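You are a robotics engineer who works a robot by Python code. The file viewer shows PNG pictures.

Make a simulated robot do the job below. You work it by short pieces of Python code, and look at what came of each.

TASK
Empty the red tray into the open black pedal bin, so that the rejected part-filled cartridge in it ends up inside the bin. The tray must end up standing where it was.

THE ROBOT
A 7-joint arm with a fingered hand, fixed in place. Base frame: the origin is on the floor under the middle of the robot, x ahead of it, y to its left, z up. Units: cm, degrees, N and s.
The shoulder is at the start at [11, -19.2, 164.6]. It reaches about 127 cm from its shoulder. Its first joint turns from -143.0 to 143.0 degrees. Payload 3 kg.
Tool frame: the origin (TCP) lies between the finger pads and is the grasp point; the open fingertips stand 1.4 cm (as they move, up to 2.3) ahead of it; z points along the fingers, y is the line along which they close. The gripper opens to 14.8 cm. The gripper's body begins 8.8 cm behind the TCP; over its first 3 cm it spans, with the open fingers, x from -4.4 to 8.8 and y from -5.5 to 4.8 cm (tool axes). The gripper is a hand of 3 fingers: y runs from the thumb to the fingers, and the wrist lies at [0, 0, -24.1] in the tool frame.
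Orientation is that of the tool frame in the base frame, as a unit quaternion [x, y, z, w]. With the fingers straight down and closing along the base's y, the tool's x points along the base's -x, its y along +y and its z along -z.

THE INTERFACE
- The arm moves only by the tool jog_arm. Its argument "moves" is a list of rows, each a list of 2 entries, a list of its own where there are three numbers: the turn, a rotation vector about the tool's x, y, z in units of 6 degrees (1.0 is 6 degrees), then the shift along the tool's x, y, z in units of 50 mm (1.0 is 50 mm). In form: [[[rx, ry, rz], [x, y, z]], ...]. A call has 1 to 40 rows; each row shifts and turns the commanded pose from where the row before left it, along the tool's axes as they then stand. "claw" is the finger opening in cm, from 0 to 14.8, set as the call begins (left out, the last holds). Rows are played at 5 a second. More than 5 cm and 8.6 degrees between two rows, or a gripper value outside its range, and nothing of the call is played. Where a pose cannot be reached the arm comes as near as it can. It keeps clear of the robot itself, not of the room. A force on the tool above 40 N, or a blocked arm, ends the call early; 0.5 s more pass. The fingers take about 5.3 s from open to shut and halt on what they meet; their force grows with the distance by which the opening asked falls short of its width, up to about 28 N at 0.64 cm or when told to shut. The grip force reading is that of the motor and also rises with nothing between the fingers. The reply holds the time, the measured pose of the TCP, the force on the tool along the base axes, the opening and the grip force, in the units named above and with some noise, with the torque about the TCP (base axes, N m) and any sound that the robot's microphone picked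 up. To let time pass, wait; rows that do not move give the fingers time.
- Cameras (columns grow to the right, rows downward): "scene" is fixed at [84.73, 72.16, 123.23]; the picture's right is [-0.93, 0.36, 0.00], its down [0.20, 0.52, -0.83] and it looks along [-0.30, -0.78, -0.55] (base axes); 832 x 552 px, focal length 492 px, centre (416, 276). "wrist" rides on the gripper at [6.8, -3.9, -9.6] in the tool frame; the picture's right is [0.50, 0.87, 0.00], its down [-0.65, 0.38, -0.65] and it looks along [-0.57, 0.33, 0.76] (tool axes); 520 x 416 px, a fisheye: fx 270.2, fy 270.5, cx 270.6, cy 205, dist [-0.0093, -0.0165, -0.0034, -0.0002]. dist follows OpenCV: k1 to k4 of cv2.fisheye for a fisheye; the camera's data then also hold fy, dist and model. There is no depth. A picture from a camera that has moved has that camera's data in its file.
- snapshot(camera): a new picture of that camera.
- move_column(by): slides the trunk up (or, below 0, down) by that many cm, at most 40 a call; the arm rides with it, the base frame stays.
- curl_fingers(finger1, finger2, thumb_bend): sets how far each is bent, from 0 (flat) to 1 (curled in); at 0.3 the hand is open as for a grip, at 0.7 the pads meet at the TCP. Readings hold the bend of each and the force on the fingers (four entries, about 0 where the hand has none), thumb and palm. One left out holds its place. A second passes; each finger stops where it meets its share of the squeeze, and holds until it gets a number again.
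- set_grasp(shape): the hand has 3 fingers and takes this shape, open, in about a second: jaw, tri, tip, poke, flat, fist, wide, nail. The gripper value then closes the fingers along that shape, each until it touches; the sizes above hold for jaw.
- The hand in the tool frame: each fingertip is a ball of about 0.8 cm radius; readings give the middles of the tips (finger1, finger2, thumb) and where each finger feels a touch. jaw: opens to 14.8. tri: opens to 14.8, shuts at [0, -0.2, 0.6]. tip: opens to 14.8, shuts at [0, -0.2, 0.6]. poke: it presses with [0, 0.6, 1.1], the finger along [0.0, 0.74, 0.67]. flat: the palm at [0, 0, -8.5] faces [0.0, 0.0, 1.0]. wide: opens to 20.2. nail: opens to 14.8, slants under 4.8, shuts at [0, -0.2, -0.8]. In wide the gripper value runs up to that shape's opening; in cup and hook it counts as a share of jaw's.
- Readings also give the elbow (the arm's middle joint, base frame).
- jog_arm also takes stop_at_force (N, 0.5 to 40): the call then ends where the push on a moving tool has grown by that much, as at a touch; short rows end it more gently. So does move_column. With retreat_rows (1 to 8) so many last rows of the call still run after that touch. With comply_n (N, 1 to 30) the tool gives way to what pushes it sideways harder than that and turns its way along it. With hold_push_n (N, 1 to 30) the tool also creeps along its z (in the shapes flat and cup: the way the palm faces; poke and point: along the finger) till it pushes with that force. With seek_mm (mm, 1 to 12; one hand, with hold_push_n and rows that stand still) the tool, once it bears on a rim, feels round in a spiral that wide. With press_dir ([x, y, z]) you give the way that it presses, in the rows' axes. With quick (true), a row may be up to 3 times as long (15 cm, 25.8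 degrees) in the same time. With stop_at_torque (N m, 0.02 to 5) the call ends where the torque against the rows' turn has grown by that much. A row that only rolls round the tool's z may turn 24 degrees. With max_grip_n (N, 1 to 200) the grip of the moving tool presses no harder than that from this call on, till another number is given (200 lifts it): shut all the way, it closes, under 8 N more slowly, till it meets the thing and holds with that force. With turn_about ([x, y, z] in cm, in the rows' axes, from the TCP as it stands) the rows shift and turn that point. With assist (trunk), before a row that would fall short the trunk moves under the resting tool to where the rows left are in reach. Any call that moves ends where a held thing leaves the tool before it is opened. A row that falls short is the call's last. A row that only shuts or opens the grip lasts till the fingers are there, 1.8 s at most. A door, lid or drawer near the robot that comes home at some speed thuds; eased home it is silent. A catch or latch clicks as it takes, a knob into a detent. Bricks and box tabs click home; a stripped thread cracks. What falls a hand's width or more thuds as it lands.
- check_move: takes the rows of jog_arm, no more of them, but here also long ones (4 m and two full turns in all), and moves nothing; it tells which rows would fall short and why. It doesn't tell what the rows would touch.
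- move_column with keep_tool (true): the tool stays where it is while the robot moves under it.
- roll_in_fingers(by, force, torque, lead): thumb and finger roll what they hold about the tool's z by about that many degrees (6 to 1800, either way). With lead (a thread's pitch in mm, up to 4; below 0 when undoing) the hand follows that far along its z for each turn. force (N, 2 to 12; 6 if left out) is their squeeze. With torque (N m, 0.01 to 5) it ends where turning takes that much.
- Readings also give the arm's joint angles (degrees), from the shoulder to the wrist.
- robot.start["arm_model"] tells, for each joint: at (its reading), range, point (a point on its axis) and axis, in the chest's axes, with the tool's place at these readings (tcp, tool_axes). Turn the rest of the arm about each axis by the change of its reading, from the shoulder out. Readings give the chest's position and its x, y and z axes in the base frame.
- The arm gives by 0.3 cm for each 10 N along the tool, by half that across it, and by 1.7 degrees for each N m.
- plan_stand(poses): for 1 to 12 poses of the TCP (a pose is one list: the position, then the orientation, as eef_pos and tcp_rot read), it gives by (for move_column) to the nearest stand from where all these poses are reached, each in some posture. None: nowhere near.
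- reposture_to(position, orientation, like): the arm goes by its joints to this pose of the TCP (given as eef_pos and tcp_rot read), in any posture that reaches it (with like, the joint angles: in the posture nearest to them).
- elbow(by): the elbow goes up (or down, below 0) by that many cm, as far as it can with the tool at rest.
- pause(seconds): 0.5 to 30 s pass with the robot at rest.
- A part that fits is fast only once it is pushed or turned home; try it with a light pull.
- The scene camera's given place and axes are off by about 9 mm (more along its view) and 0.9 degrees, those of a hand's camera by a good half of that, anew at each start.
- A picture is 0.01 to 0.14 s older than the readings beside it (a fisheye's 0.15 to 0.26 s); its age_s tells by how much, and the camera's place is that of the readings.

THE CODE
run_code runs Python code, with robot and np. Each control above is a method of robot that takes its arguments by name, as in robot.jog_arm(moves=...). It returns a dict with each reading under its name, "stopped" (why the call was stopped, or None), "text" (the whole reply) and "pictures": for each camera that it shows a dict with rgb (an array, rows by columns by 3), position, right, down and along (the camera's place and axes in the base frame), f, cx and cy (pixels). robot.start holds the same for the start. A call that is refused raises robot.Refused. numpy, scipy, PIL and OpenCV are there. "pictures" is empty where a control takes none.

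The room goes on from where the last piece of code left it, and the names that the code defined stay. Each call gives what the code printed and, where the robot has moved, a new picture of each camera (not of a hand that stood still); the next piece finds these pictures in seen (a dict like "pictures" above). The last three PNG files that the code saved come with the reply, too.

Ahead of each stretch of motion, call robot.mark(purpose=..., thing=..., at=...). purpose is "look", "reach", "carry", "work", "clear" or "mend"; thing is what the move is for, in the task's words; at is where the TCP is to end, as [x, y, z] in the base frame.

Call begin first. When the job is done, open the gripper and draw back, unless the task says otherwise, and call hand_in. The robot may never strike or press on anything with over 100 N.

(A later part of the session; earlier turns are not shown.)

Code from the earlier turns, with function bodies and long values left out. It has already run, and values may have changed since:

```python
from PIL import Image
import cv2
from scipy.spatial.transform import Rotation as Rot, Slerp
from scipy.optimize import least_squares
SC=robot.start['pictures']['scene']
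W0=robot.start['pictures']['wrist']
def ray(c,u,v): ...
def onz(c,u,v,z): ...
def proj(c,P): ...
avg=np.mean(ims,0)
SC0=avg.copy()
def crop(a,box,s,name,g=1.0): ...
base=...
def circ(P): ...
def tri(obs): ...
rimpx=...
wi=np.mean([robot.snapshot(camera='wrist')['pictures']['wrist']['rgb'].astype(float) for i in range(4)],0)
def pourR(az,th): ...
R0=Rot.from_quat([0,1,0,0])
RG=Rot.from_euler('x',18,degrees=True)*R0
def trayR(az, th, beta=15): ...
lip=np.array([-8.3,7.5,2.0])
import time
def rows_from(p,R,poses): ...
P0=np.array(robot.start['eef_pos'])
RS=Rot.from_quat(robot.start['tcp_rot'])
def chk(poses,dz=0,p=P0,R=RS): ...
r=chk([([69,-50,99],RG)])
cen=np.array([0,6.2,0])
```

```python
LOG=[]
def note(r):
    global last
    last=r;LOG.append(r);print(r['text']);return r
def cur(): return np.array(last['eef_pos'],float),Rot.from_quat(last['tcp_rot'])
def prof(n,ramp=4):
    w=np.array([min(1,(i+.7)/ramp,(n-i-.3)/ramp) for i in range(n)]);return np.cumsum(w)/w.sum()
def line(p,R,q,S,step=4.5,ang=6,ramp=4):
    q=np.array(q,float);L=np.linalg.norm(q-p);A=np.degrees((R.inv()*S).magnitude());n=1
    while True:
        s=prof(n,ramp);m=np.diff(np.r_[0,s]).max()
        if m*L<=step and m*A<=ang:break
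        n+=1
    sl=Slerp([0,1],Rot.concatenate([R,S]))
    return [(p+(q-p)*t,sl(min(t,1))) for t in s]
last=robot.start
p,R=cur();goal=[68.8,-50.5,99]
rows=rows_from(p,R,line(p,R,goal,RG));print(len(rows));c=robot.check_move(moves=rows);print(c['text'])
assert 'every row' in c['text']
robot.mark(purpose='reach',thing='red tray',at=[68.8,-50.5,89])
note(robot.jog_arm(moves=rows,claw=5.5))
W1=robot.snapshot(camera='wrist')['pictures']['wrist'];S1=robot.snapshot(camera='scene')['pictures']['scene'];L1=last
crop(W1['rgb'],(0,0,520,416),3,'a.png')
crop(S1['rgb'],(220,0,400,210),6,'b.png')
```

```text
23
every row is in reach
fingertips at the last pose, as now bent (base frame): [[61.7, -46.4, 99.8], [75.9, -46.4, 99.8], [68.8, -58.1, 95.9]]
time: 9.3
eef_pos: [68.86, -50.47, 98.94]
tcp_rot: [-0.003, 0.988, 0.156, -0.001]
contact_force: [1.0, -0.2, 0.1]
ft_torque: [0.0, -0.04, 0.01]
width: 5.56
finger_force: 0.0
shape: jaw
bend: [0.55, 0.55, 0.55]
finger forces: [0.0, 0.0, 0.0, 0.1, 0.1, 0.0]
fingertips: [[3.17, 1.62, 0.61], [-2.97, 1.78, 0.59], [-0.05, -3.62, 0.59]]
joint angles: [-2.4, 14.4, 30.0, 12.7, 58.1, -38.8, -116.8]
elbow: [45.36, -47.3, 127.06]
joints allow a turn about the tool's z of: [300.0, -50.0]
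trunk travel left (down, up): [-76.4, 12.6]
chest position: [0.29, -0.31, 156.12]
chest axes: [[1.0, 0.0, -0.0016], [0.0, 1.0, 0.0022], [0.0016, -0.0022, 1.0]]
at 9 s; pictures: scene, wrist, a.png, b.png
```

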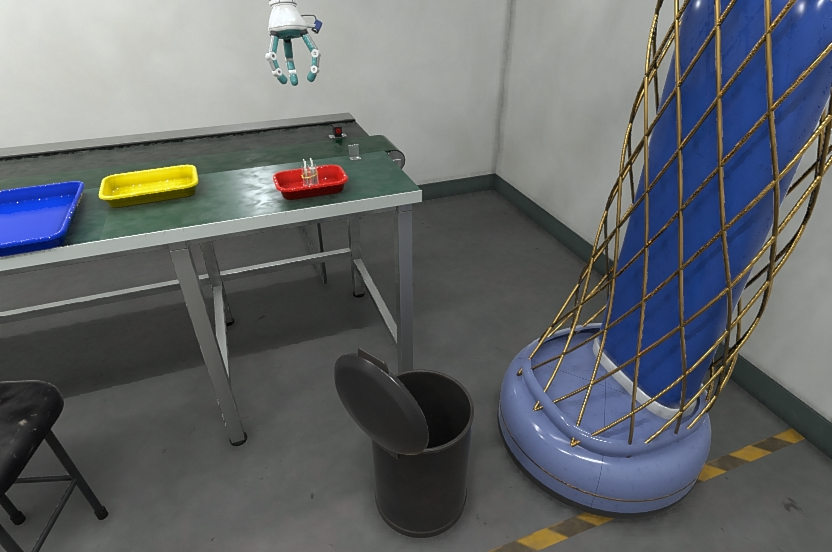

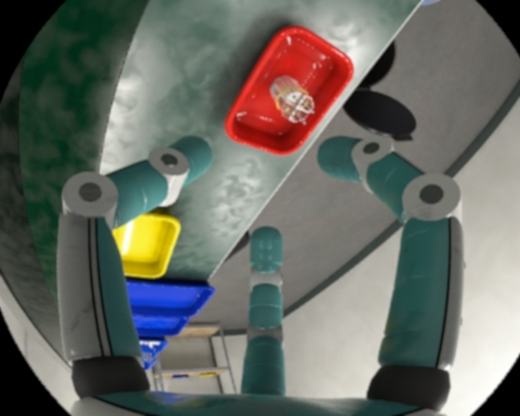

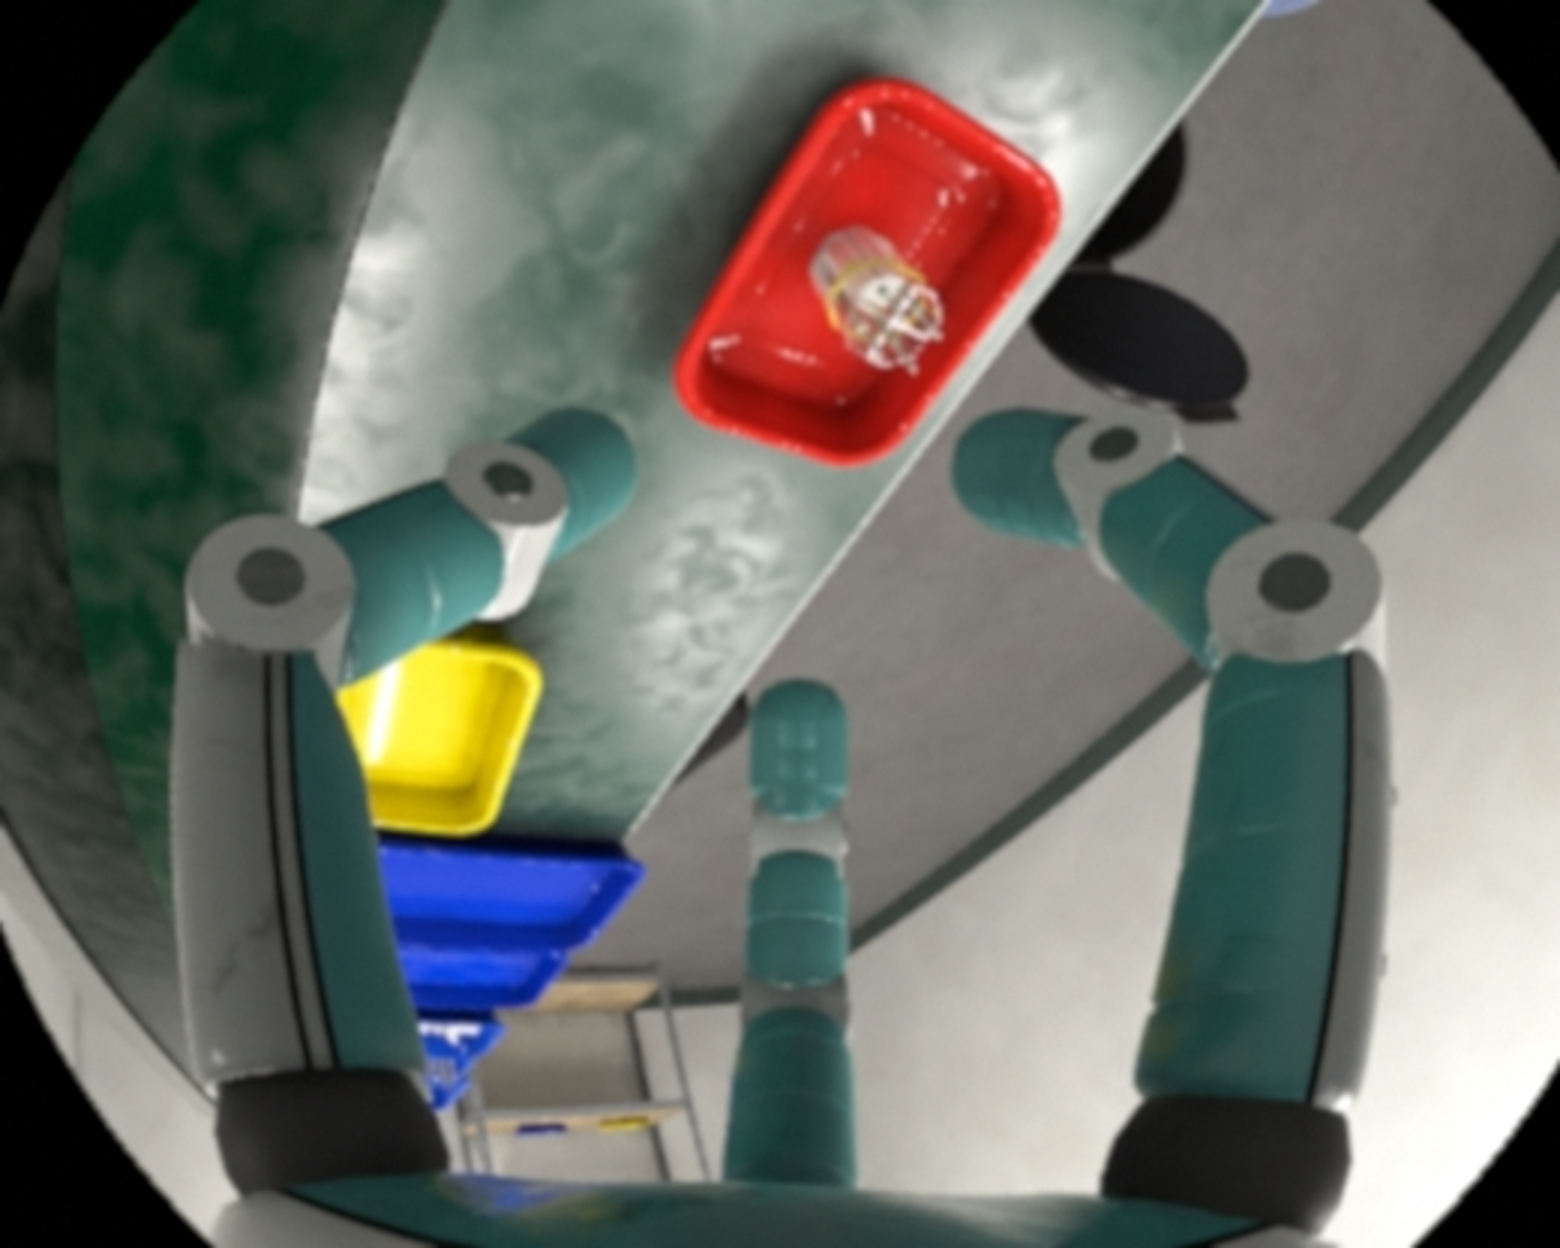

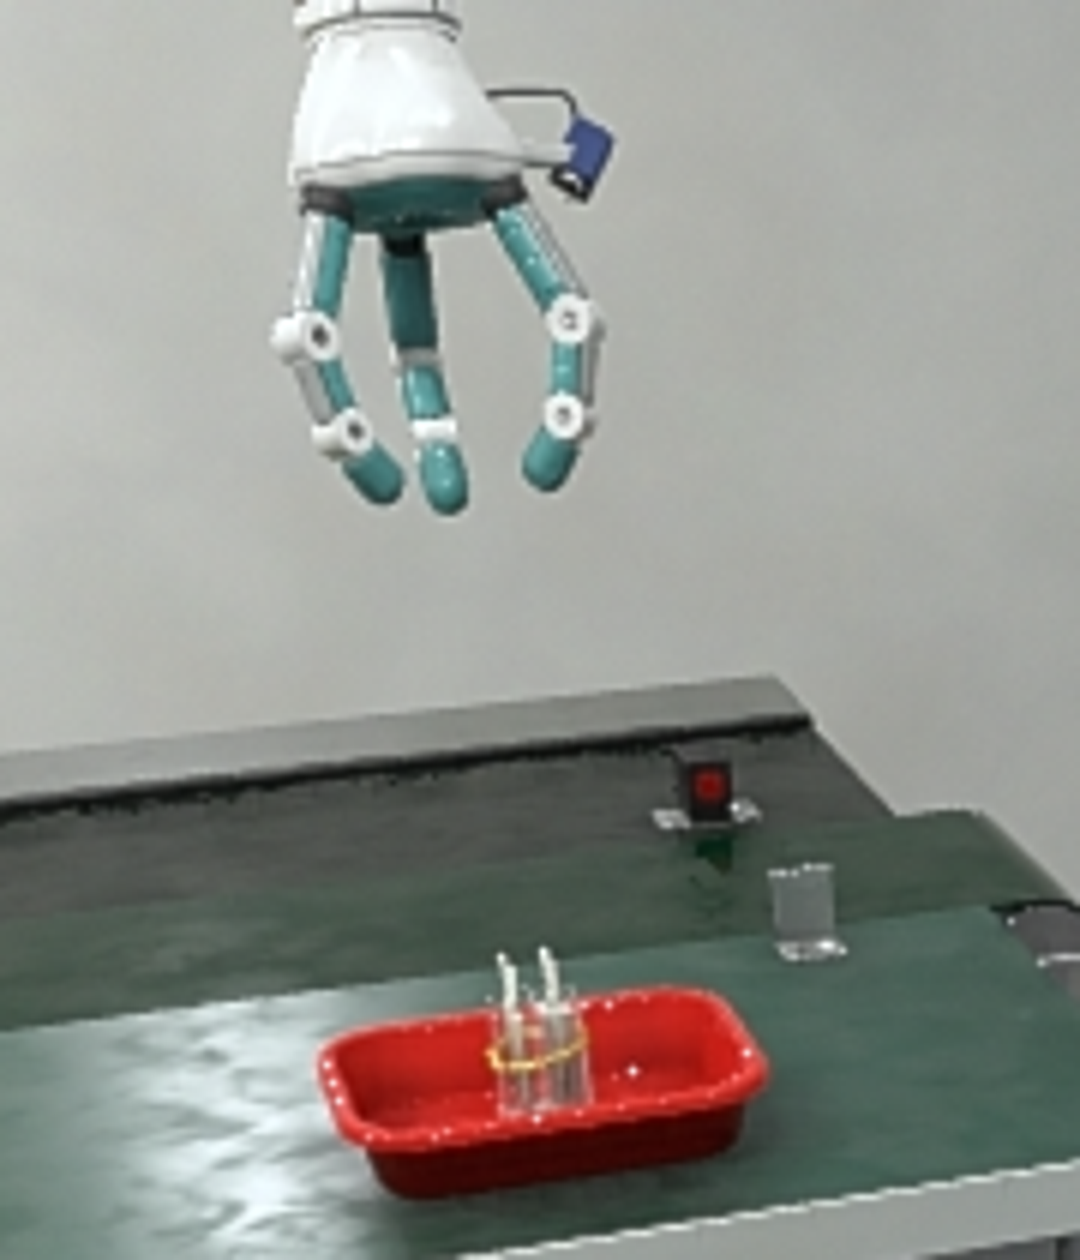

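```python
def tips(L):
    return np.array(L['eef_pos'])+Rot.from_quat(L['tcp_rot']).apply(np.array(L['fingertips']))
print('scene tips pred',proj(SC,tips(L1)),'obs',[(220+x/6-.5,y/6-.5) for x,y in [(546,468),(380,482),(446,492)]])
print('scene tips0 pred',proj(SC,tips(robot.start)))
print('wrist tips pred x3',(proj(W1,tips(L1))+.5)*3)
def redmask(rgb,s=4):
    a=cv2.resize(np.asarray(rgb,np.float32),None,fx=s,fy=s,interpolation=cv2.INTER_CUBIC)
    return a
def outline(rgb,seed,thr,s=4):
    a=redmask(rgb,s);m=((a[...,0]-a[...,1])>thr).astype(np.uint8)
    cs,_=cv2.findContours(m,cv2.RETR_EXTERNAL,cv2.CHAIN_APPROX_NONE)
    c=max(cs,key=cv2.contourArea)[:,0,:]
    return (c+.5)/s-.5
ow=outline(W1['rgb'],None,80)[::12]
def sd(P,cx,cy,yaw,a,b,r):
    d=P[:,:2]-[cx,cy];c,s=np.cos(np.radians(yaw)),np.sin(np.radians(yaw))
    q=np.abs(np.c_[d@[c,s],d@[-s,c]])-[a-r,b-r]
    return np.linalg.norm(np.maximum(q,0),axis=1)+np.minimum(q.max(1),0)-r
def fitrr(c,px,z):
    P=np.array([onz(c,*p,z) for p in px]);m=P.mean(0)
    f=least_squares(lambda x:sd(P,*x),[m[0],m[1],0,8.5,6,2.5],loss='soft_l1',f_scale=.1);return f.x,np.std(f.fun)
for z in (76,77,78,79,80): print(z,fitrr(W1,ow,z),fitrr(SC,rimpx,z))
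for z in (72,73,74,75,76): print(z,'front edge',onz(W1,1200/3,75/3,z),onz(W1,720/3,720/3,z),onz(SC,330,204,z),'rear',onz(W1,355/3,220/3,z),onz(SC,270,165.5,z))
crop(W1['rgb'],(210,10,430,170),7,'a.png',0.8)
crop(SC0,(380,190,560,300),8,'b.png',0.8)
```

```text
scene tips pred [[306.85  75.91]
 [279.82  77.86]
 [290.21  79.86]] obs [(310.5, 77.5), (282.8333333333333, 79.83333333333333), (293.8333333333333, 81.5)]
scene tips0 pred [[535.77 251.38]
 [396.88 280.44]
 [421.22 210.45]]
wrist tips pred x3 [[1022.5   464.9 ]
 [ 822.66  715.01]
 [ 609.35  474.82]]
76 (array([ 70.62, -39.05,  -0.19,   9.12,   6.54,   3.3 ]), np.float64(0.02484109210943779)) (array([ 68.35, -45.26,   0.27,   8.77,   7.02,   3.15]), np.float64(0.107886828507973))
77 (array([ 70.35, -39.64,  -0.19,   8.82,   6.33,   3.19]), np.float64(0.024036824079240897)) (array([ 68.7 , -42.78,   0.27,   8.58,   6.88,   3.09]), np.float64(0.1055235915663453))
78 (array([ 70.07, -40.23,  -0.19,   8.53,   6.12,   3.08]), np.float64(0.023232569075812035)) (array([ 69.04, -40.29,   0.27,   8.39,   6.73,   3.02]), np.float64(0.1031637352264007))
79 (array([ 69.8 , -40.82,  -0.19,   8.23,   5.91,   2.98]), np.float64(0.022428326079009863)) (array([ 69.39, -37.8 ,   0.27,   8.21,   6.58,   2.96]), np.float64(0.10080701048135358))
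80 (array([ 69.53, -41.41,  -0.19,   7.94,   5.7 ,   2.87]), np.float64(0.021624094104344144)) (array([ 69.74, -35.32,   0.27,   8.02,   6.43,   2.89]), np.float64(0.09845349165908722))
72 front edge [ 51.37 -28.09  72.  ] [106.75 -27.48  72.  ] [ 65.64 -36.47  72.  ] rear [ 76.6  -61.09  72.  ] [ 76.03 -67.49  72.  ]
73 front edge [ 51.68 -28.93  73.  ] [105.47 -28.33  73.  ] [ 66.01 -34.35  73.  ] rear [ 76.18 -60.98  73.  ] [ 76.2  -64.77  73.  ]
74 front edge [ 51.99 -29.76  74.  ] [104.19 -29.19  74.  ] [ 66.39 -32.23  74.  ] rear [ 75.77 -60.87  74.  ] [ 76.37 -62.04  74.  ]
75 front edge [ 52.3 -30.6  75. ] [102.92 -30.04  75.  ] [ 66.76 -30.11  75.  ] rear [ 75.36 -60.76  75.  ] [ 76.54 -59.32  75.  ]
76 front edge [ 52.61 -31.44  76.  ] [101.64 -30.9   76.  ] [ 67.13 -27.99  76.  ] rear [ 74.94 -60.65  76.  ] [ 76.71 -56.59  76.  ]
at 9 s; pictures: a.png, b.png
```

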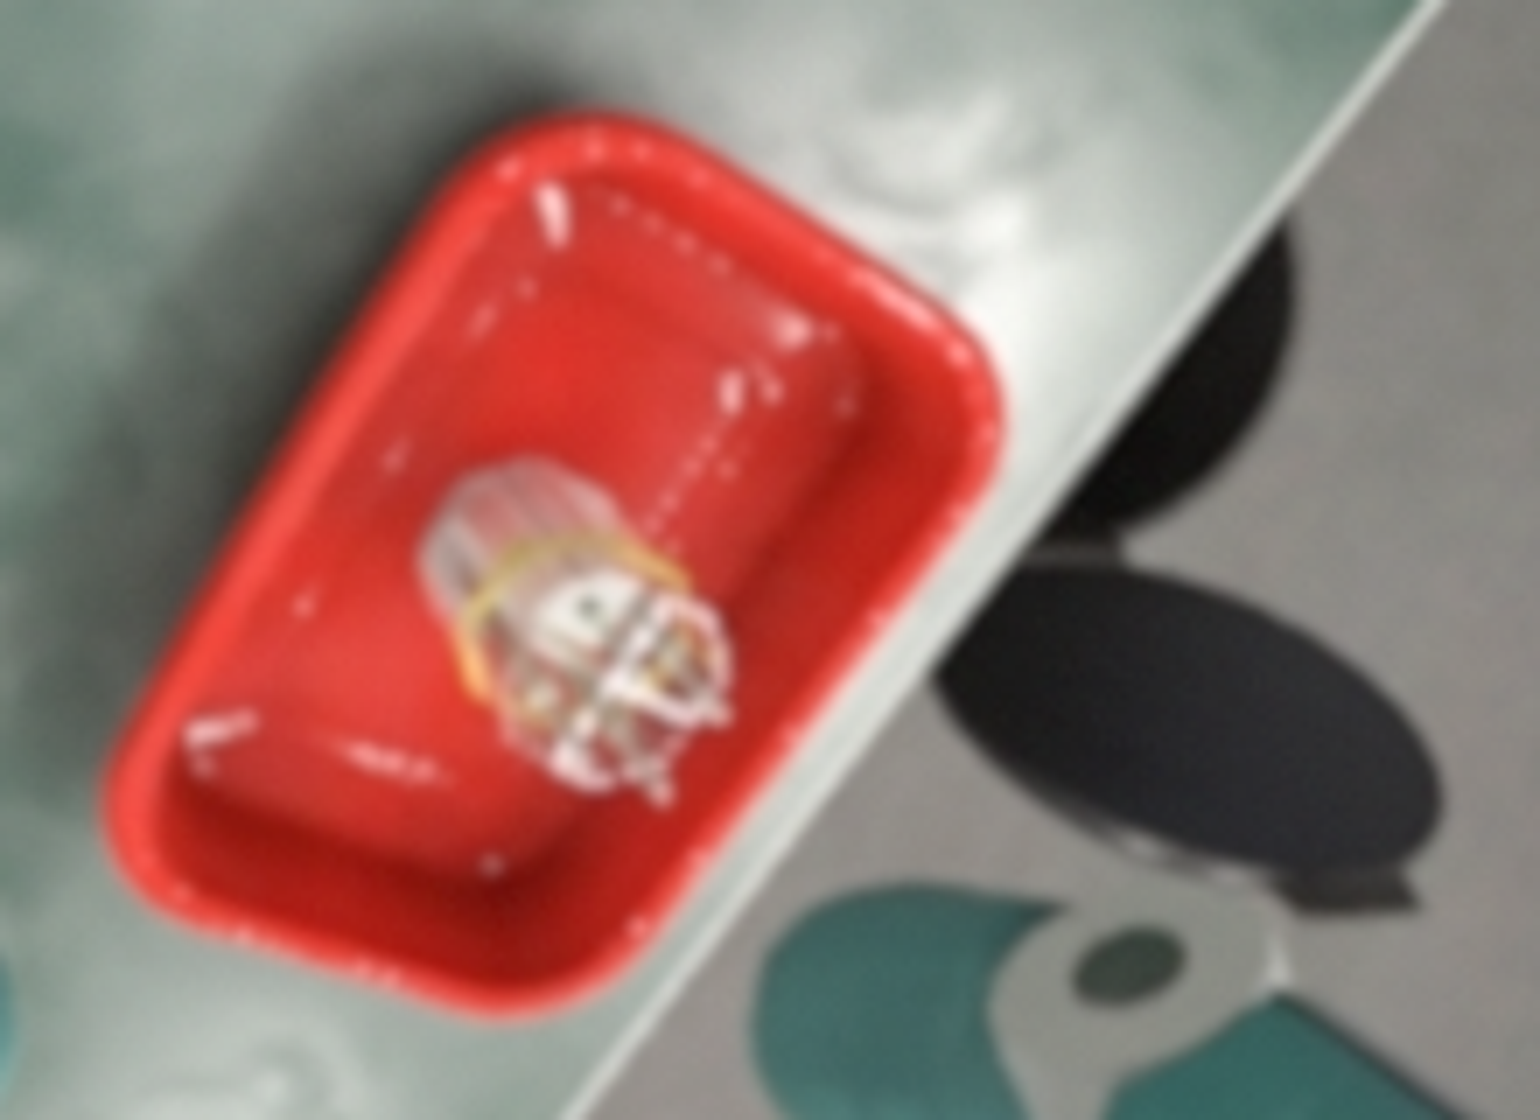

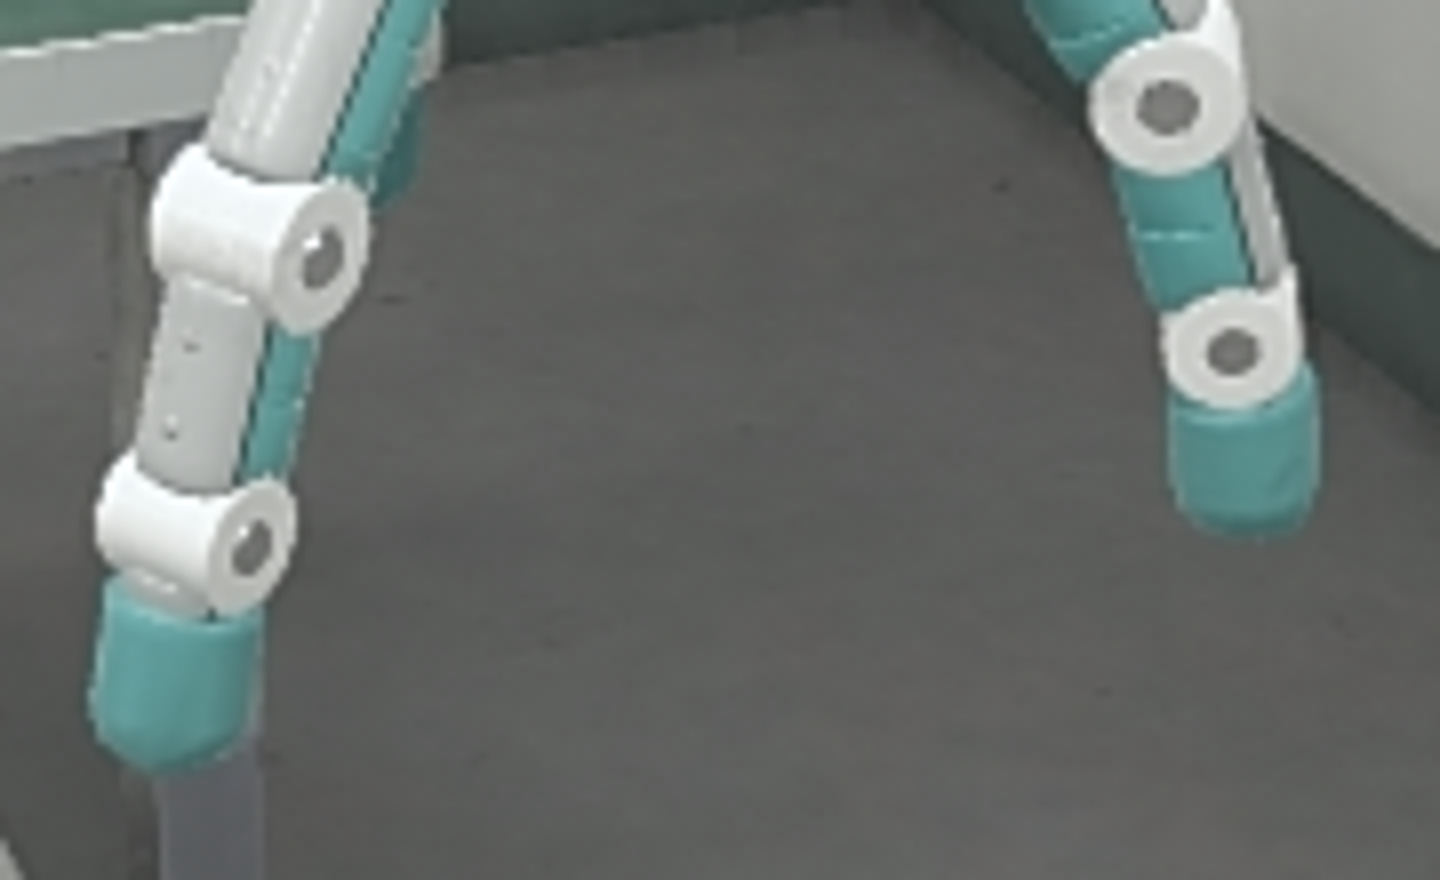

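```python
def snap(c,n=4):
    ps=[robot.snapshot(camera=c)['pictures'][c] for i in range(n)];d=dict(ps[-1])
    d['rgb']=np.mean([q['rgb'] for q in ps],0)
    for k in ('position','right','down','along'): d[k]=np.mean([q[k] for q in ps],0)
    return d
W1=snap('wrist');S1=snap('scene')
robot.mark(purpose='reach',thing='red tray',at=[68.8,-50.5,88])
note(robot.move_column(by=-11))
W2=snap('wrist');S2=snap('scene');L2=last
crop(W2['rgb'],(0,0,520,416),3,'a.png')
crop(S2['rgb'],(260,90,360,210),10,'b.png')
ow=outline(W1['rgb'],None,80)[::12]
print(W1['position'],W2['position'])
```

```text
time: 11.4
eef_pos: [68.75, -50.54, 88.11]
tcp_rot: [-0.003, 0.988, 0.156, -0.001]
contact_force: [0.7, -0.1, -0.7]
ft_torque: [0.02, -0.02, 0.04]
width: 5.56
finger_force: 0.1
shape: jaw
bend: [0.55, 0.55, 0.55]
finger forces: [0.0, 0.1, 0.0, 0.0, 0.0, 0.1]
fingertips: [[3.17, 1.62, 0.61], [-2.97, 1.78, 0.59], [-0.05, -3.62, 0.59]]
joint angles: [-2.8, 14.4, 30.4, 12.6, 58.5, -38.8, -116.8]
elbow: [45.23, -46.96, 115.99]
trunk travel left (down, up): [-65.4, 23.6]
chest position: [0.17, -0.29, 145.15]
chest axes: [[1.0, 0.0, -0.0016], [0.0, 1.0, 0.0022], [0.0016, -0.0022, 1.0]]
[ 62.17 -57.27 106.89] [ 62.14 -57.15  96.03]
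at 11 s; pictures: scene, wrist, a.png, b.png
```

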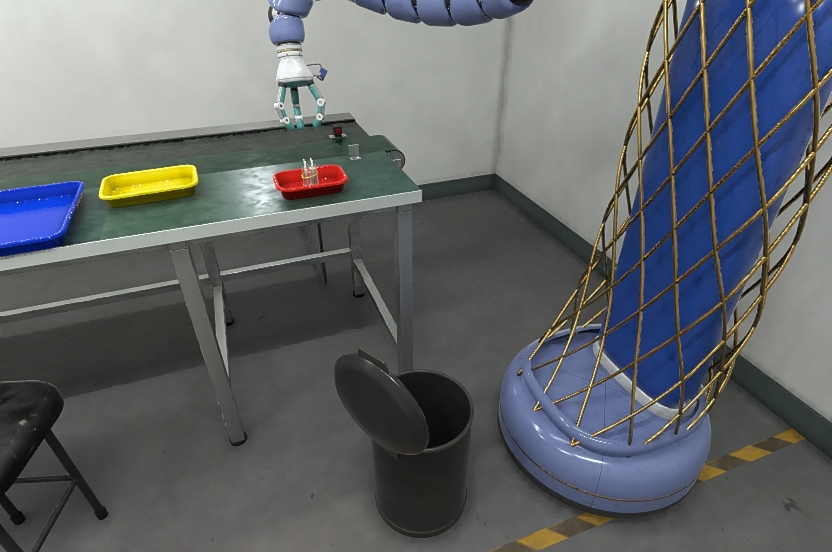

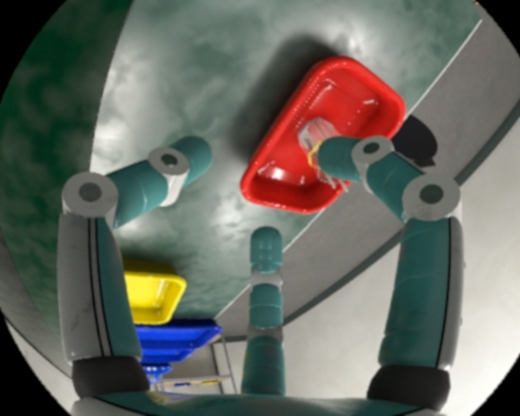

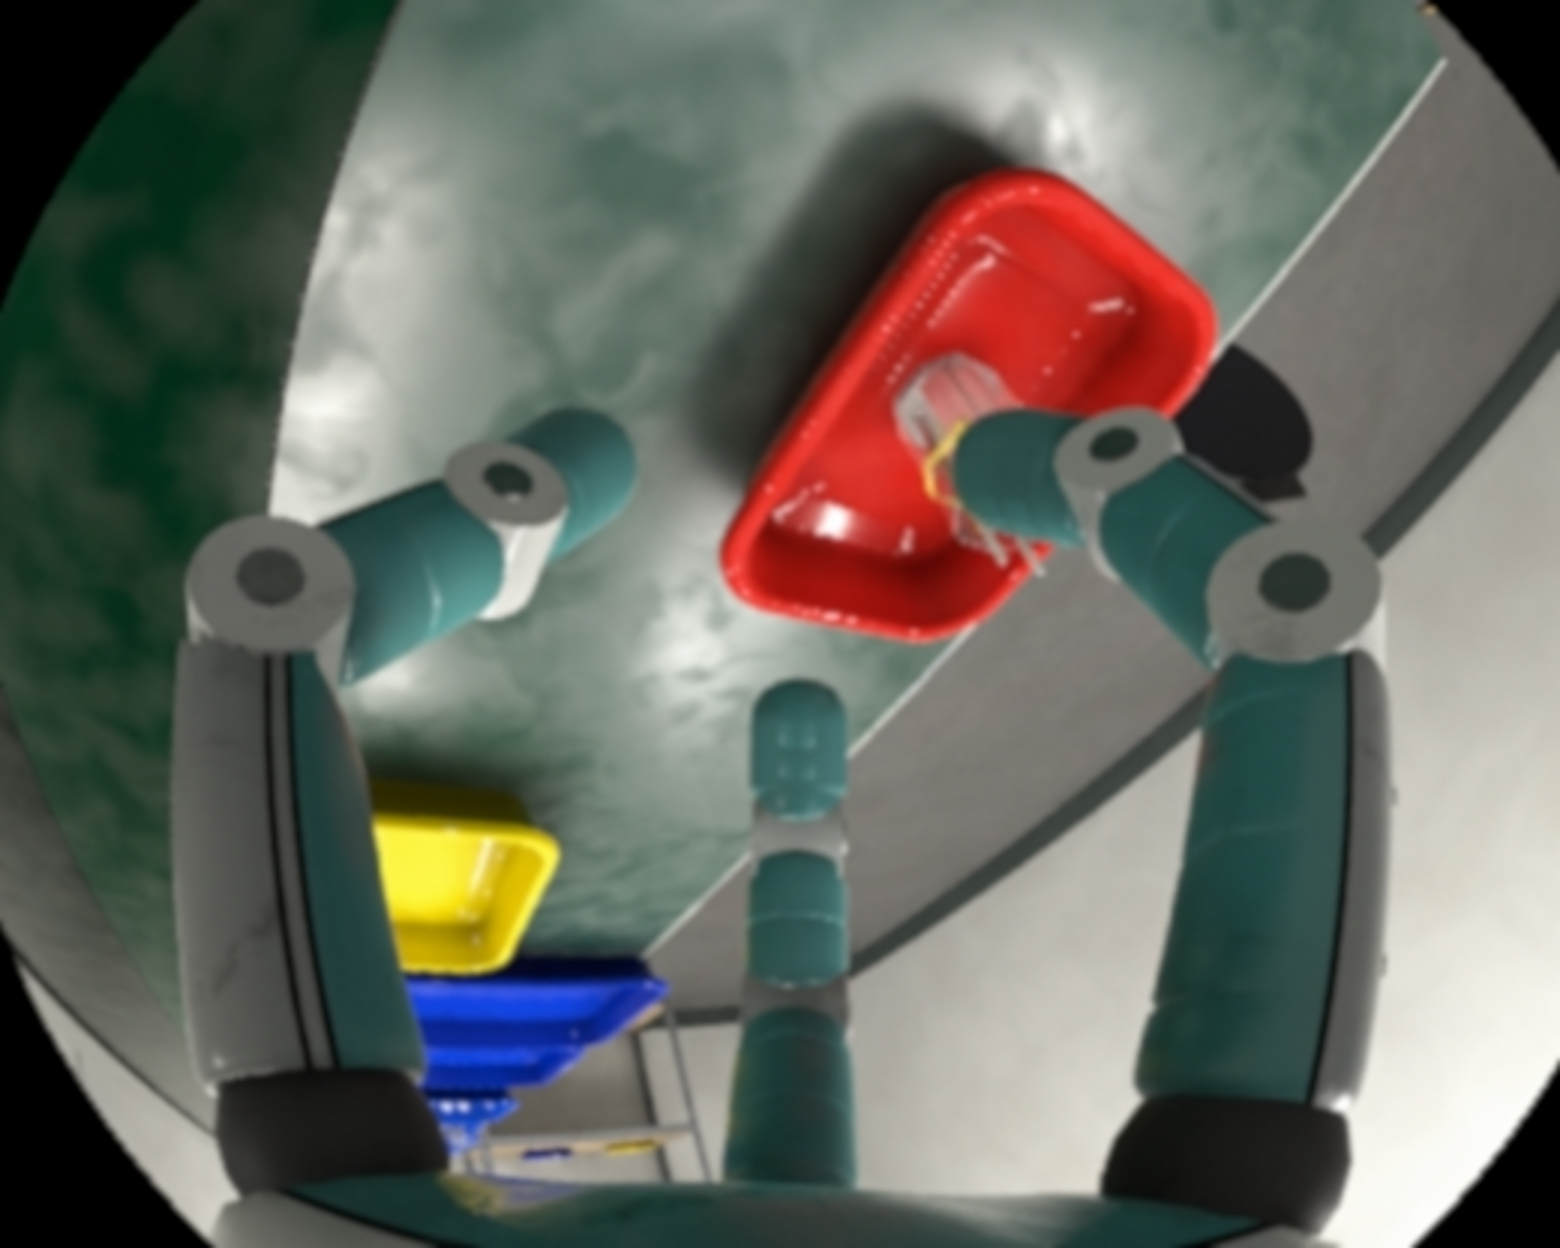

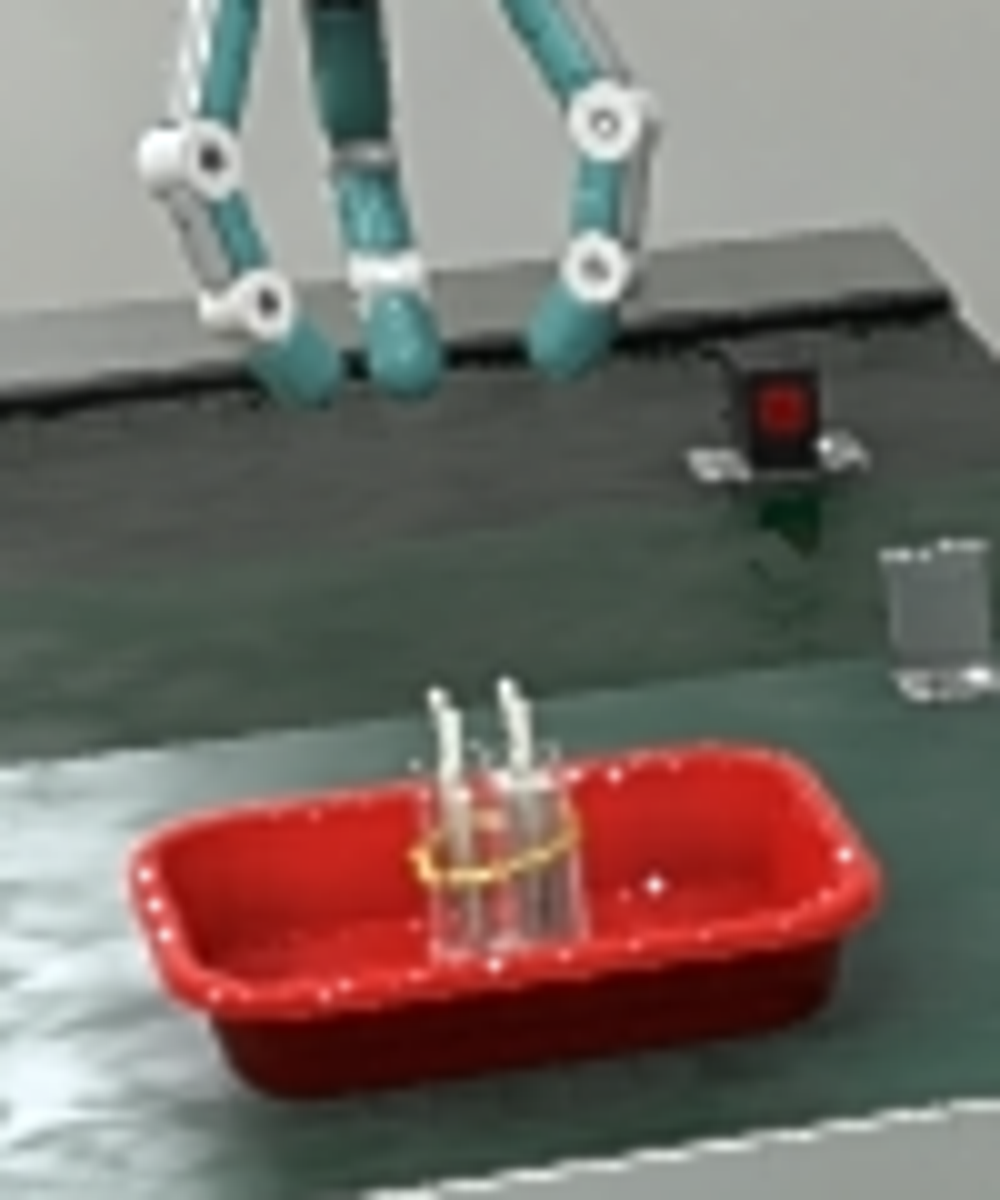

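```python
def adj(c,x):
    M=np.c_[c['right'],c['down'],c['along']];d=dict(c)
    d['position']=np.array(c['position'])+M@x[:3]
    M=M@Rot.from_rotvec(np.radians(x[3:6])).as_matrix()
    d['right'],d['down'],d['along']=M.T;return d
def px(x,y,s,x0=0,y0=0): return (x0+x/s-.5,y0+y/s-.5)
ow1=outline(W1['rgb'],None,85)[::30]
o2=outline(W2['rgb'],None,85)[::30]
ow2=np.array([q for q in o2 if not(290<q[0]<400 and 128<q[1]<195) and not (q[0]<312 and 66<q[1]<172)])
def rim_curve(cx,cy,yaw,a,b,r,z):
    P=[]
    for k,(sx,sy) in enumerate([(1,1),(-1,1),(-1,-1),(1,-1)]):
        for t in np.linspace(k*90,k*90+90,16): P.append([sx*(a-r)+r*np.cos(np.radians(t)),sy*(b-r)+r*np.sin(np.radians(t)),0])
    return Rot.from_euler('z',yaw,degrees=True).apply(P)+[cx,cy,z]
def ray_curve(c,q,C):
    o,d=ray(c,*q);e1=np.cross(d,[0,0,1]);e1/=np.linalg.norm(e1);e2=np.cross(d,e1)
    A=np.c_[(C-o)@e1,(C-o)@e2];B=np.roll(A,-1,0)-A
    t=np.clip(-(A*B).sum(1)/(B*B).sum(1),0,1);dist=np.linalg.norm(A+B*t[:,None],axis=1).min()
    cr=A[:,0]*B[:,1]-A[:,1]*B[:,0]
    return -dist if (np.all(cr>0) or np.all(cr<0)) else dist
stip=[(tips(robot.start)[:2],[px(1245,462,8,380,190),px(178,692,8,380,190)]),
      (tips(L1),[px(546,468,6,220,0),px(380,482,6,220,0),px(446,492,6,220,0)]),
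      (tips(L2),[px(563,345,10,260,90),px(308,371,10,260,90),px(407,364,10,260,90)])]
wtip=[px(1008,465,3),px(799.5,723,3),px(581,463,3)]
binw=[px(x,y,7,210,10) for x,y in [(1285,220),(1297,290),(1280,380),(1225,465),(1150,518)]]
rimS=[px(x,y,8,320,335) for x,y in [(640,308),(740,278),(840,271),(970,297),(1090,360),(1180,450),(1230,570),(1222,700),(1160,810),(1050,900),(930,942)]]
def res(x,verbose=False):
    s=adj(SC,x[:6]);w0,w1,w2=[adj(w,x[6:12]) for w in (W0,W1,W2)]
    out={}
    out['prior']=np.r_[x[:3]/.55,x[3:6]/.55,x[6:9]/.3,x[9:12]/.3,(x[19]-.35)/.1]
    out['stip']=np.concatenate([(proj(s,P)-o).ravel()/sg for (P,o),sg in zip(stip,(2,.7,.7))])
    out['wtip']=(proj(w2,tips(L2))-wtip).ravel()/2.5
    C=rim_curve(*x[12:19]);rho=x[19]
    out['rim']=np.array([(ray_curve(c,q,C)-rho)/sg for c,Q,sg in ((w1,ow1,.15),(w2,ow2,.12),(s,rimpx,.2)) for q in Q])
    zt,yf,xc,yr,sl=x[20:25]
    def ed(c,q,y0):
        P=onz(c,*q,zt);return P[1]-y0-sl*(P[0]-70)/100
    out['table']=np.r_[ed(w1,px(1447,0,7,210,10),yf)/.3,ed(w1,px(588,1120,7,210,10),yf)/.3,ed(w2,px(1300,256,3),yf)/.3,ed(w2,px(900,705,3),yf)/.3,ed(s,px(700,1152,10,260,90),yf)/.5,ed(w1,px(357,220,3),yr)/.3,ed(w2,px(318,220,3),yr)/.3,ed(s,px(700,680,10,260,90),yr)/.7,
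        (proj(w2,[xc,yf+sl*(xc-70)/100,zt])[0]-px(1447,58,3))/1.5,(proj(s,[xc,yf+sl*(xc-70)/100,zt])[0]-[421.5,190.3])/1,sl/1]
    bx,by,br,bh=x[25:29]
    out['bin']=np.r_[[(np.linalg.norm(onz(s,q[0]-.5,q[1]-.5,0)[:2]-[bx,by])-br-x[29])/.4 for q in base],[(np.linalg.norm(onz(s,*q,bh)[:2]-[bx,by])-br)/.3 for q in rimS],[(np.linalg.norm(onz(w1,*q,bh)[:2]-[bx,by])-br)/.4 for q in binw],x[29]/.4]
    A,B=x[30:33],x[33:36]
    out['tab']=np.r_[proj(s,A)[0]-px(312,100,8,320,335),(proj(w0,A)[0]-px(598,108,5))/1.5,(proj(w1,B)[0]-px(1422,908,7,210,10))/1.5,proj(s,B)[0]-px(518,215,8,320,335),(proj(w0,B)[0]-px(745,72,5))/1.5,(proj(w2,B)[0]-px(1306,495,3))/1.5]
    if verbose:
        for k,v in out.items(): print(k,v if len(v)<30 else np.std(v))
    return np.concatenate(list(out.values()))
x0=np.r_[np.zeros(12),70,-40.4,0,8.1,5.7,2.7,78.3,.35,75,-30.5,46,-60.8,0,56,-1,12.5,34,0,70,5,62,67,11,62]
f=least_squares(res,x0,diff_step=None,loss='soft_l1');X=f.x;res(X,True)
sig=np.sqrt(np.diag(np.linalg.inv(f.jac.T@f.jac)))
for n,a,b in (('scene',0,6),('wrist',6,12),('tray',12,20),('table',20,25),('bin',25,30),('tab',30,36)): print(n,X[a:b],'+-',sig[a:b])
sA=adj(SC,X[:6]);w1A=adj(W1,X[6:12]);w2A=adj(W2,X[6:12])
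print('tray bottom front',[onz(sA,*px(x,y,14,260,145),X[20]) for x,y in [(420,770),(750,722),(1090,672)]])
print('cart tip',tri([(sA,*px(632,222,14,260,145)),(w1A,*px(668,800,7,210,10)),(w2A,*px(1043,573,3))]))
print('cart base',[onz(w1A,*px(x,y,7,210,10),X[20]+.3) for x,y in [(418,555),(465,480),(535,455),(598,495)]])
```

```text
prior [-0.35  0.62 -3.23 -0.08 -0.27  0.33  0.56 -0.56  0.69 -0.89  0.6  -0.11  0.69]
stip [-0.23  0.41 -0.37  0.09 -0.64  0.03  0.98 -0.36 -0.32 -0.1   0.11 -0.23  0.72 -0.05 -0.2   0.35]
wtip [-0.02 -0.3   0.71 -0.52  0.09  1.5 ]
rim 4.5536998055874065
table [ 0.18  0.48  0.15 -0.33 -0.13 -0.36  0.27  0.2  -0.31  0.51  0.5  -0.29  0.05]
bin [ 0.02  0.07  0.03 -0.35 -0.17 -0.13 -0.52 -0.29  0.67 -1.15  0.08  0.8   0.59 -0.02 -0.29 -0.41 -0.2   0.08  0.54  0.32 -0.73  0.    0.59  0.51 -0.3  -0.96]
tab [ 0.67  0.39 -1.74  0.47 -0.01  0.52  0.35  0.57 -1.27 -0.5  -0.08  0.28]
scene [-0.19  0.34 -1.78 -0.05 -0.15  0.18] +- [0.25 0.22 0.52 0.15 0.17 0.2 ]
wrist [ 0.17 -0.17  0.21 -0.27  0.18 -0.03] +- [0.09 0.09 0.14 0.21 0.22 0.19]
tray [ 69.96 -40.07  -0.11   7.97   5.54   2.54  78.21   0.42] +- [0.1  0.13 0.46 0.1  0.11 0.15 0.08 0.08]
table [ 74.98 -29.78  44.9  -60.26   0.05] +- [0.14 0.23 0.26 0.26 0.69]
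bin [56.93 -0.11 12.73 34.04 -0.38] +- [0.36 0.4  0.16 0.34 0.25]
tab [71.15  5.11 61.79 67.91 10.6  61.85] +- [0.25 0.83 0.79 0.22 0.38 0.31]
tray bottom front [array([ 75.85, -36.04,  74.98]), array([ 70.32, -35.94,  74.98]), array([ 64.45, -35.86,  74.98])]
cart tip (array([ 70.76, -39.19,  82.73]), [array([-0.1,  0. ]), array([-0. , -0.5]), array([0.2, 0.6])])
cart base [array([ 70.92, -41.63,  75.28]), array([ 69.2 , -41.64,  75.28]), array([ 68.17, -40.71,  75.28]), array([ 68.32, -39.13,  75.28])]
at 11 s; pictures: none, as the robot has not moved
```

```python
C=rim_curve(*X[12:19])
e1=np.array([ray_curve(w1A,q,C)-X[19] for q in ow1]);e2=np.array([ray_curve(w2A,q,C)-X[19] for q in ow2]);print(e1,e2)
ow1=ow1[abs(e1)<.3];ow2=ow2[abs(e2)<.3]
f=least_squares(res,X,loss='soft_l1');X=f.x
for n,a,b in (('scene',0,6),('wrist',6,12),('tray',12,20),('table',20,25),('bin',25,30),('tab',30,36)): print(n,X[a:b])
sA=adj(SC,X[:6]);w1A=adj(W1,X[6:12]);w2A=adj(W2,X[6:12])
def overlay(c,rgb,curves,box,s,name,g=.8):
    a=(255*(np.clip(rgb,0,255)/255.)**g).astype(np.uint8)
    im=np.array(Image.fromarray(a).crop(box).resize(((box[2]-box[0])*s,(box[3]-box[1])*s),Image.BICUBIC))
    for C,col in curves:
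        q=((proj(c,C)+.5-box[:2])*s).astype(np.int32);cv2.polylines(im,[q],True,col,1,cv2.LINE_AA)
    Image.fromarray(im).save(name)
C=rim_curve(*X[12:19]);Cb=rim_curve(X[12],X[13],X[14],6.8,4.35,1.5,75.2)
overlay(w2A,W2['rgb'],[(C,(0,255,255)),(Cb,(255,255,0))],(220,40,420,230),6,'a.png')
overlay(sA,S2['rgb'],[(C,(0,255,255)),(Cb,(255,255,0))],(260,145,360,210),12,'b.png')
```

```text
[ 0.03  0.02  0.04  0.07  0.05  0.07  0.08  0.07  0.05  0.06  0.03  0.06  0.04  0.02  0.03  0.02  0.02  0.03 -0.02  0.    0.02  0.    0.05  0.03  0.01 -0.01
 -0.01 -0.03 -0.02 -0.01 -0.02 -0.04 -0.03 -0.03 -0.05 -0.02 -0.02 -0.03 -0.03 -0.03  0.    0.    0.02 -0.02  0.01] [-0.01  0.01  0.01  0.03 -0.07 -0.05 -0.05 -0.04 -0.06 -0.03  0.   -0.02 -0.01 -0.01  0.03  0.01 -0.   -0.04 -0.03  0.01 -2.52 -3.15 -3.81  0.07  0.02  0.02
  0.03  0.01  0.   -0.   -0.01 -0.02 -0.02 -0.04 -0.05 -0.06]
scene [-0.19  0.36 -1.74 -0.03 -0.16  0.18]
wrist [ 0.19 -0.14  0.14 -0.22  0.1  -0.09]
tray [ 69.95 -40.11   0.01   7.95   5.52   2.57  78.18   0.46]
table [ 74.97 -29.82  44.88 -60.33   0.05]
bin [56.9  -0.22 12.74 33.92 -0.35]
tab [71.13  5.02 61.72 67.89 10.5  61.78]
at 11 s; pictures: a.png, b.png
```

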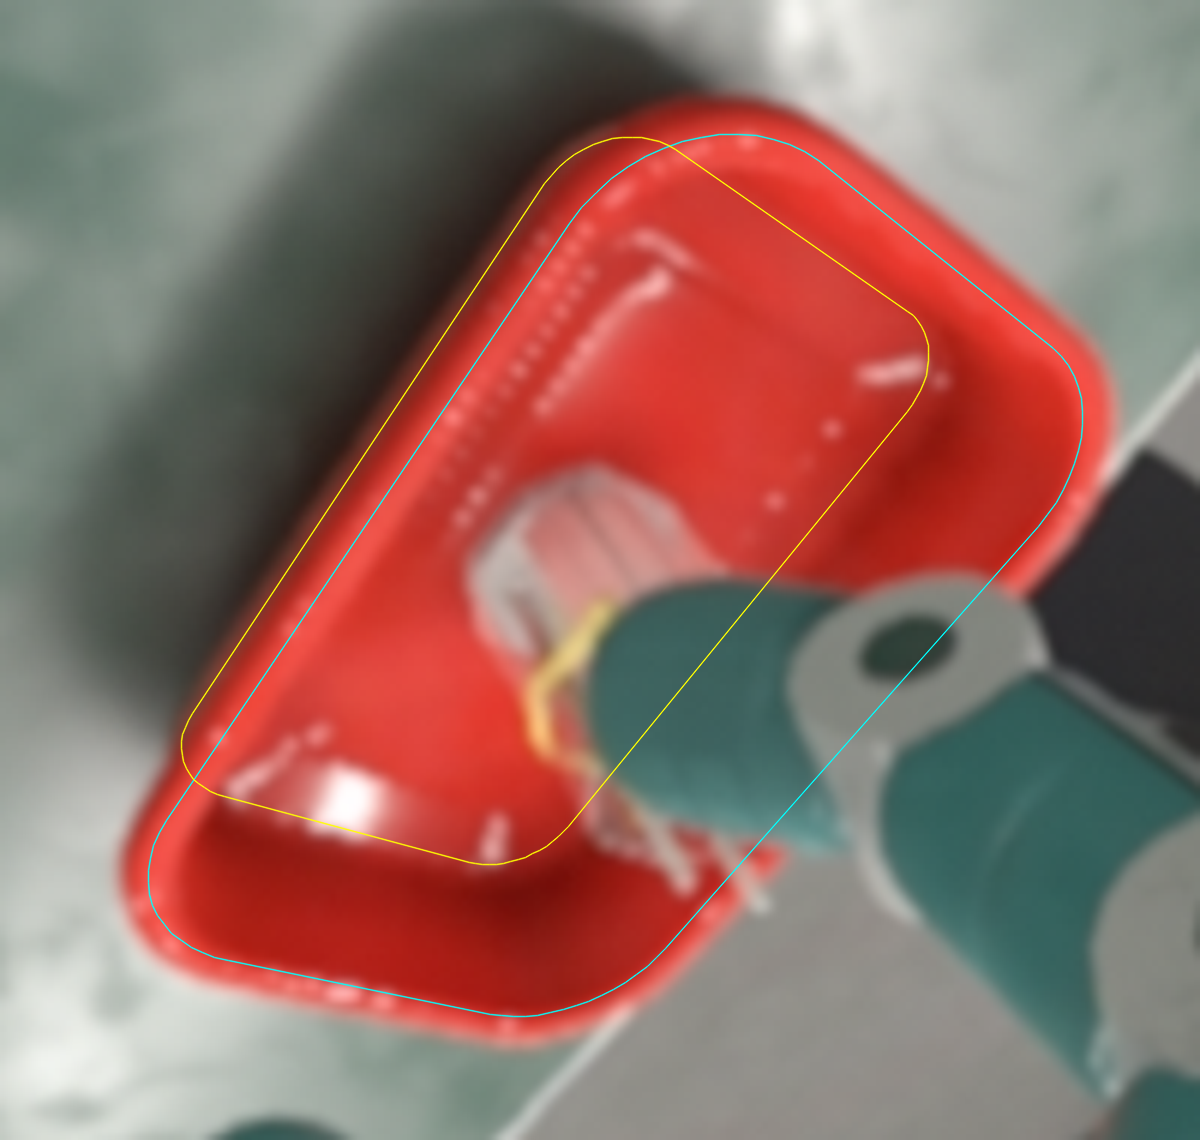

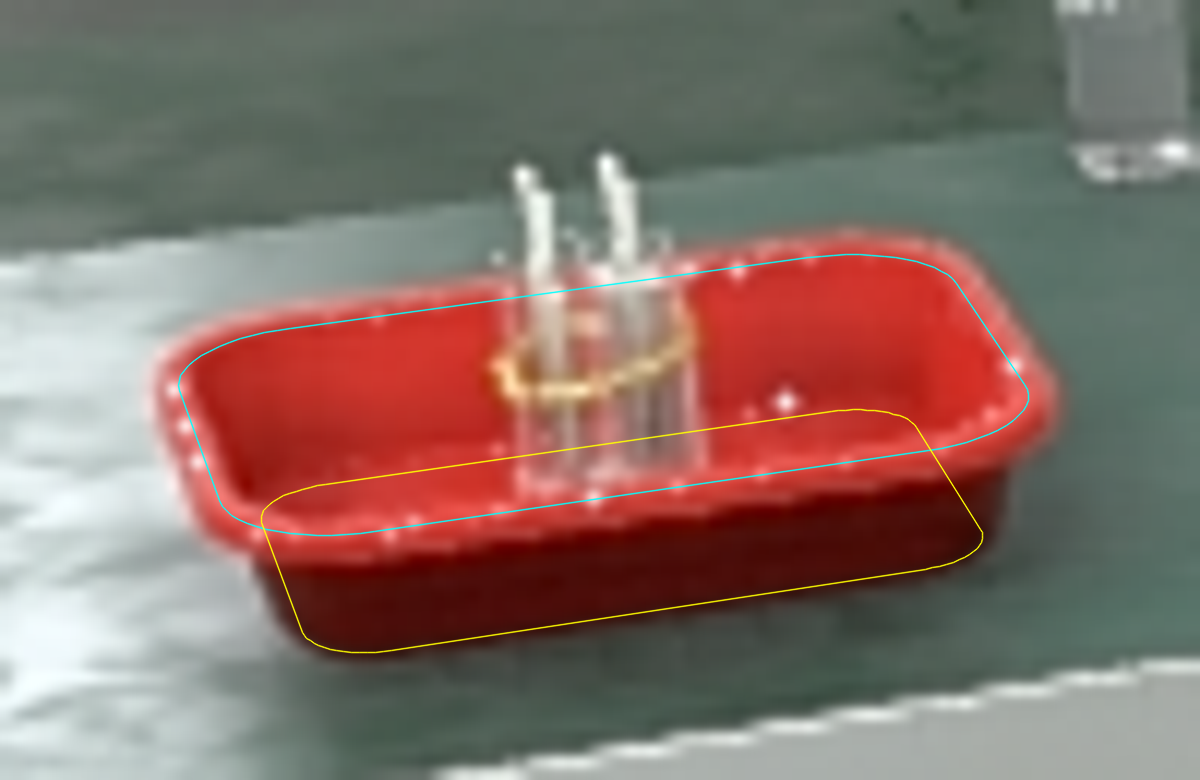

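```python
TC=np.array([X[12],X[13],75.0]);BIN=X[25:27].copy()
RG=Rot.from_euler('x',16,degrees=True)*R0
PG=np.array([69.95,-44.95,77.65])
p,R=cur();goal=PG+[0,-0.5,3.4]
robot.mark(purpose='reach',thing='red tray',at=list(PG))
note(robot.jog_arm(moves=rows_from(p,R,line(p,R,goal,RG,step=2.2,ramp=2.5)),claw=4.3))
def look():
    global Wc,Sc,wA
    Wc=snap('wrist');Sc=snap('scene');wA=adj(Wc,X[6:12])
look();W3=Wc
overlay(wA,Wc['rgb'],[(C,(0,255,255)),(Cb,(255,255,0))],(0,0,520,416),3,'a.png')
overlay(sA,Sc['rgb'],[(tips(last),(255,255,0))],(260,110,360,210),10,'b.png')
print(tips(last))
```

```text
time: 13.5
eef_pos: [69.94, -45.38, 80.88]
tcp_rot: [0.0, 0.99, 0.143, -0.002]
contact_force: [0.2, 0.5, -0.5]
ft_torque: [-0.02, 0.04, 0.04]
width: 4.37
finger_force: 0.1
shape: jaw
bend: [0.58, 0.58, 0.58]
finger forces: [0.1, 0.0, 0.0, 0.0, 0.0, 0.0]
fingertips: [[2.49, 1.57, 0.6], [-2.49, 1.47, 0.6], [0.04, -3.06, 0.65]]
joint angles: [-4.9, 12.3, 27.6, 13.1, 57.4, -36.1, -111.7]
elbow: [45.44, -43.77, 110.93]
joints allow a turn about the tool's z of: [310.0, -60.0]
trunk travel left (down, up): [-65.4, 23.6]
chest position: [0.17, -0.27, 145.15]
chest axes: [[1.0, 0.0, -0.0016], [0.0, 1.0, 0.0021], [0.0016, -0.0021, 1.0]]
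[[ 67.45 -43.71  80.76]
 [ 72.43 -43.8   80.71]
 [ 69.9  -48.13  79.39]]
at 13 s; pictures: scene, wrist, a.png, b.png
```

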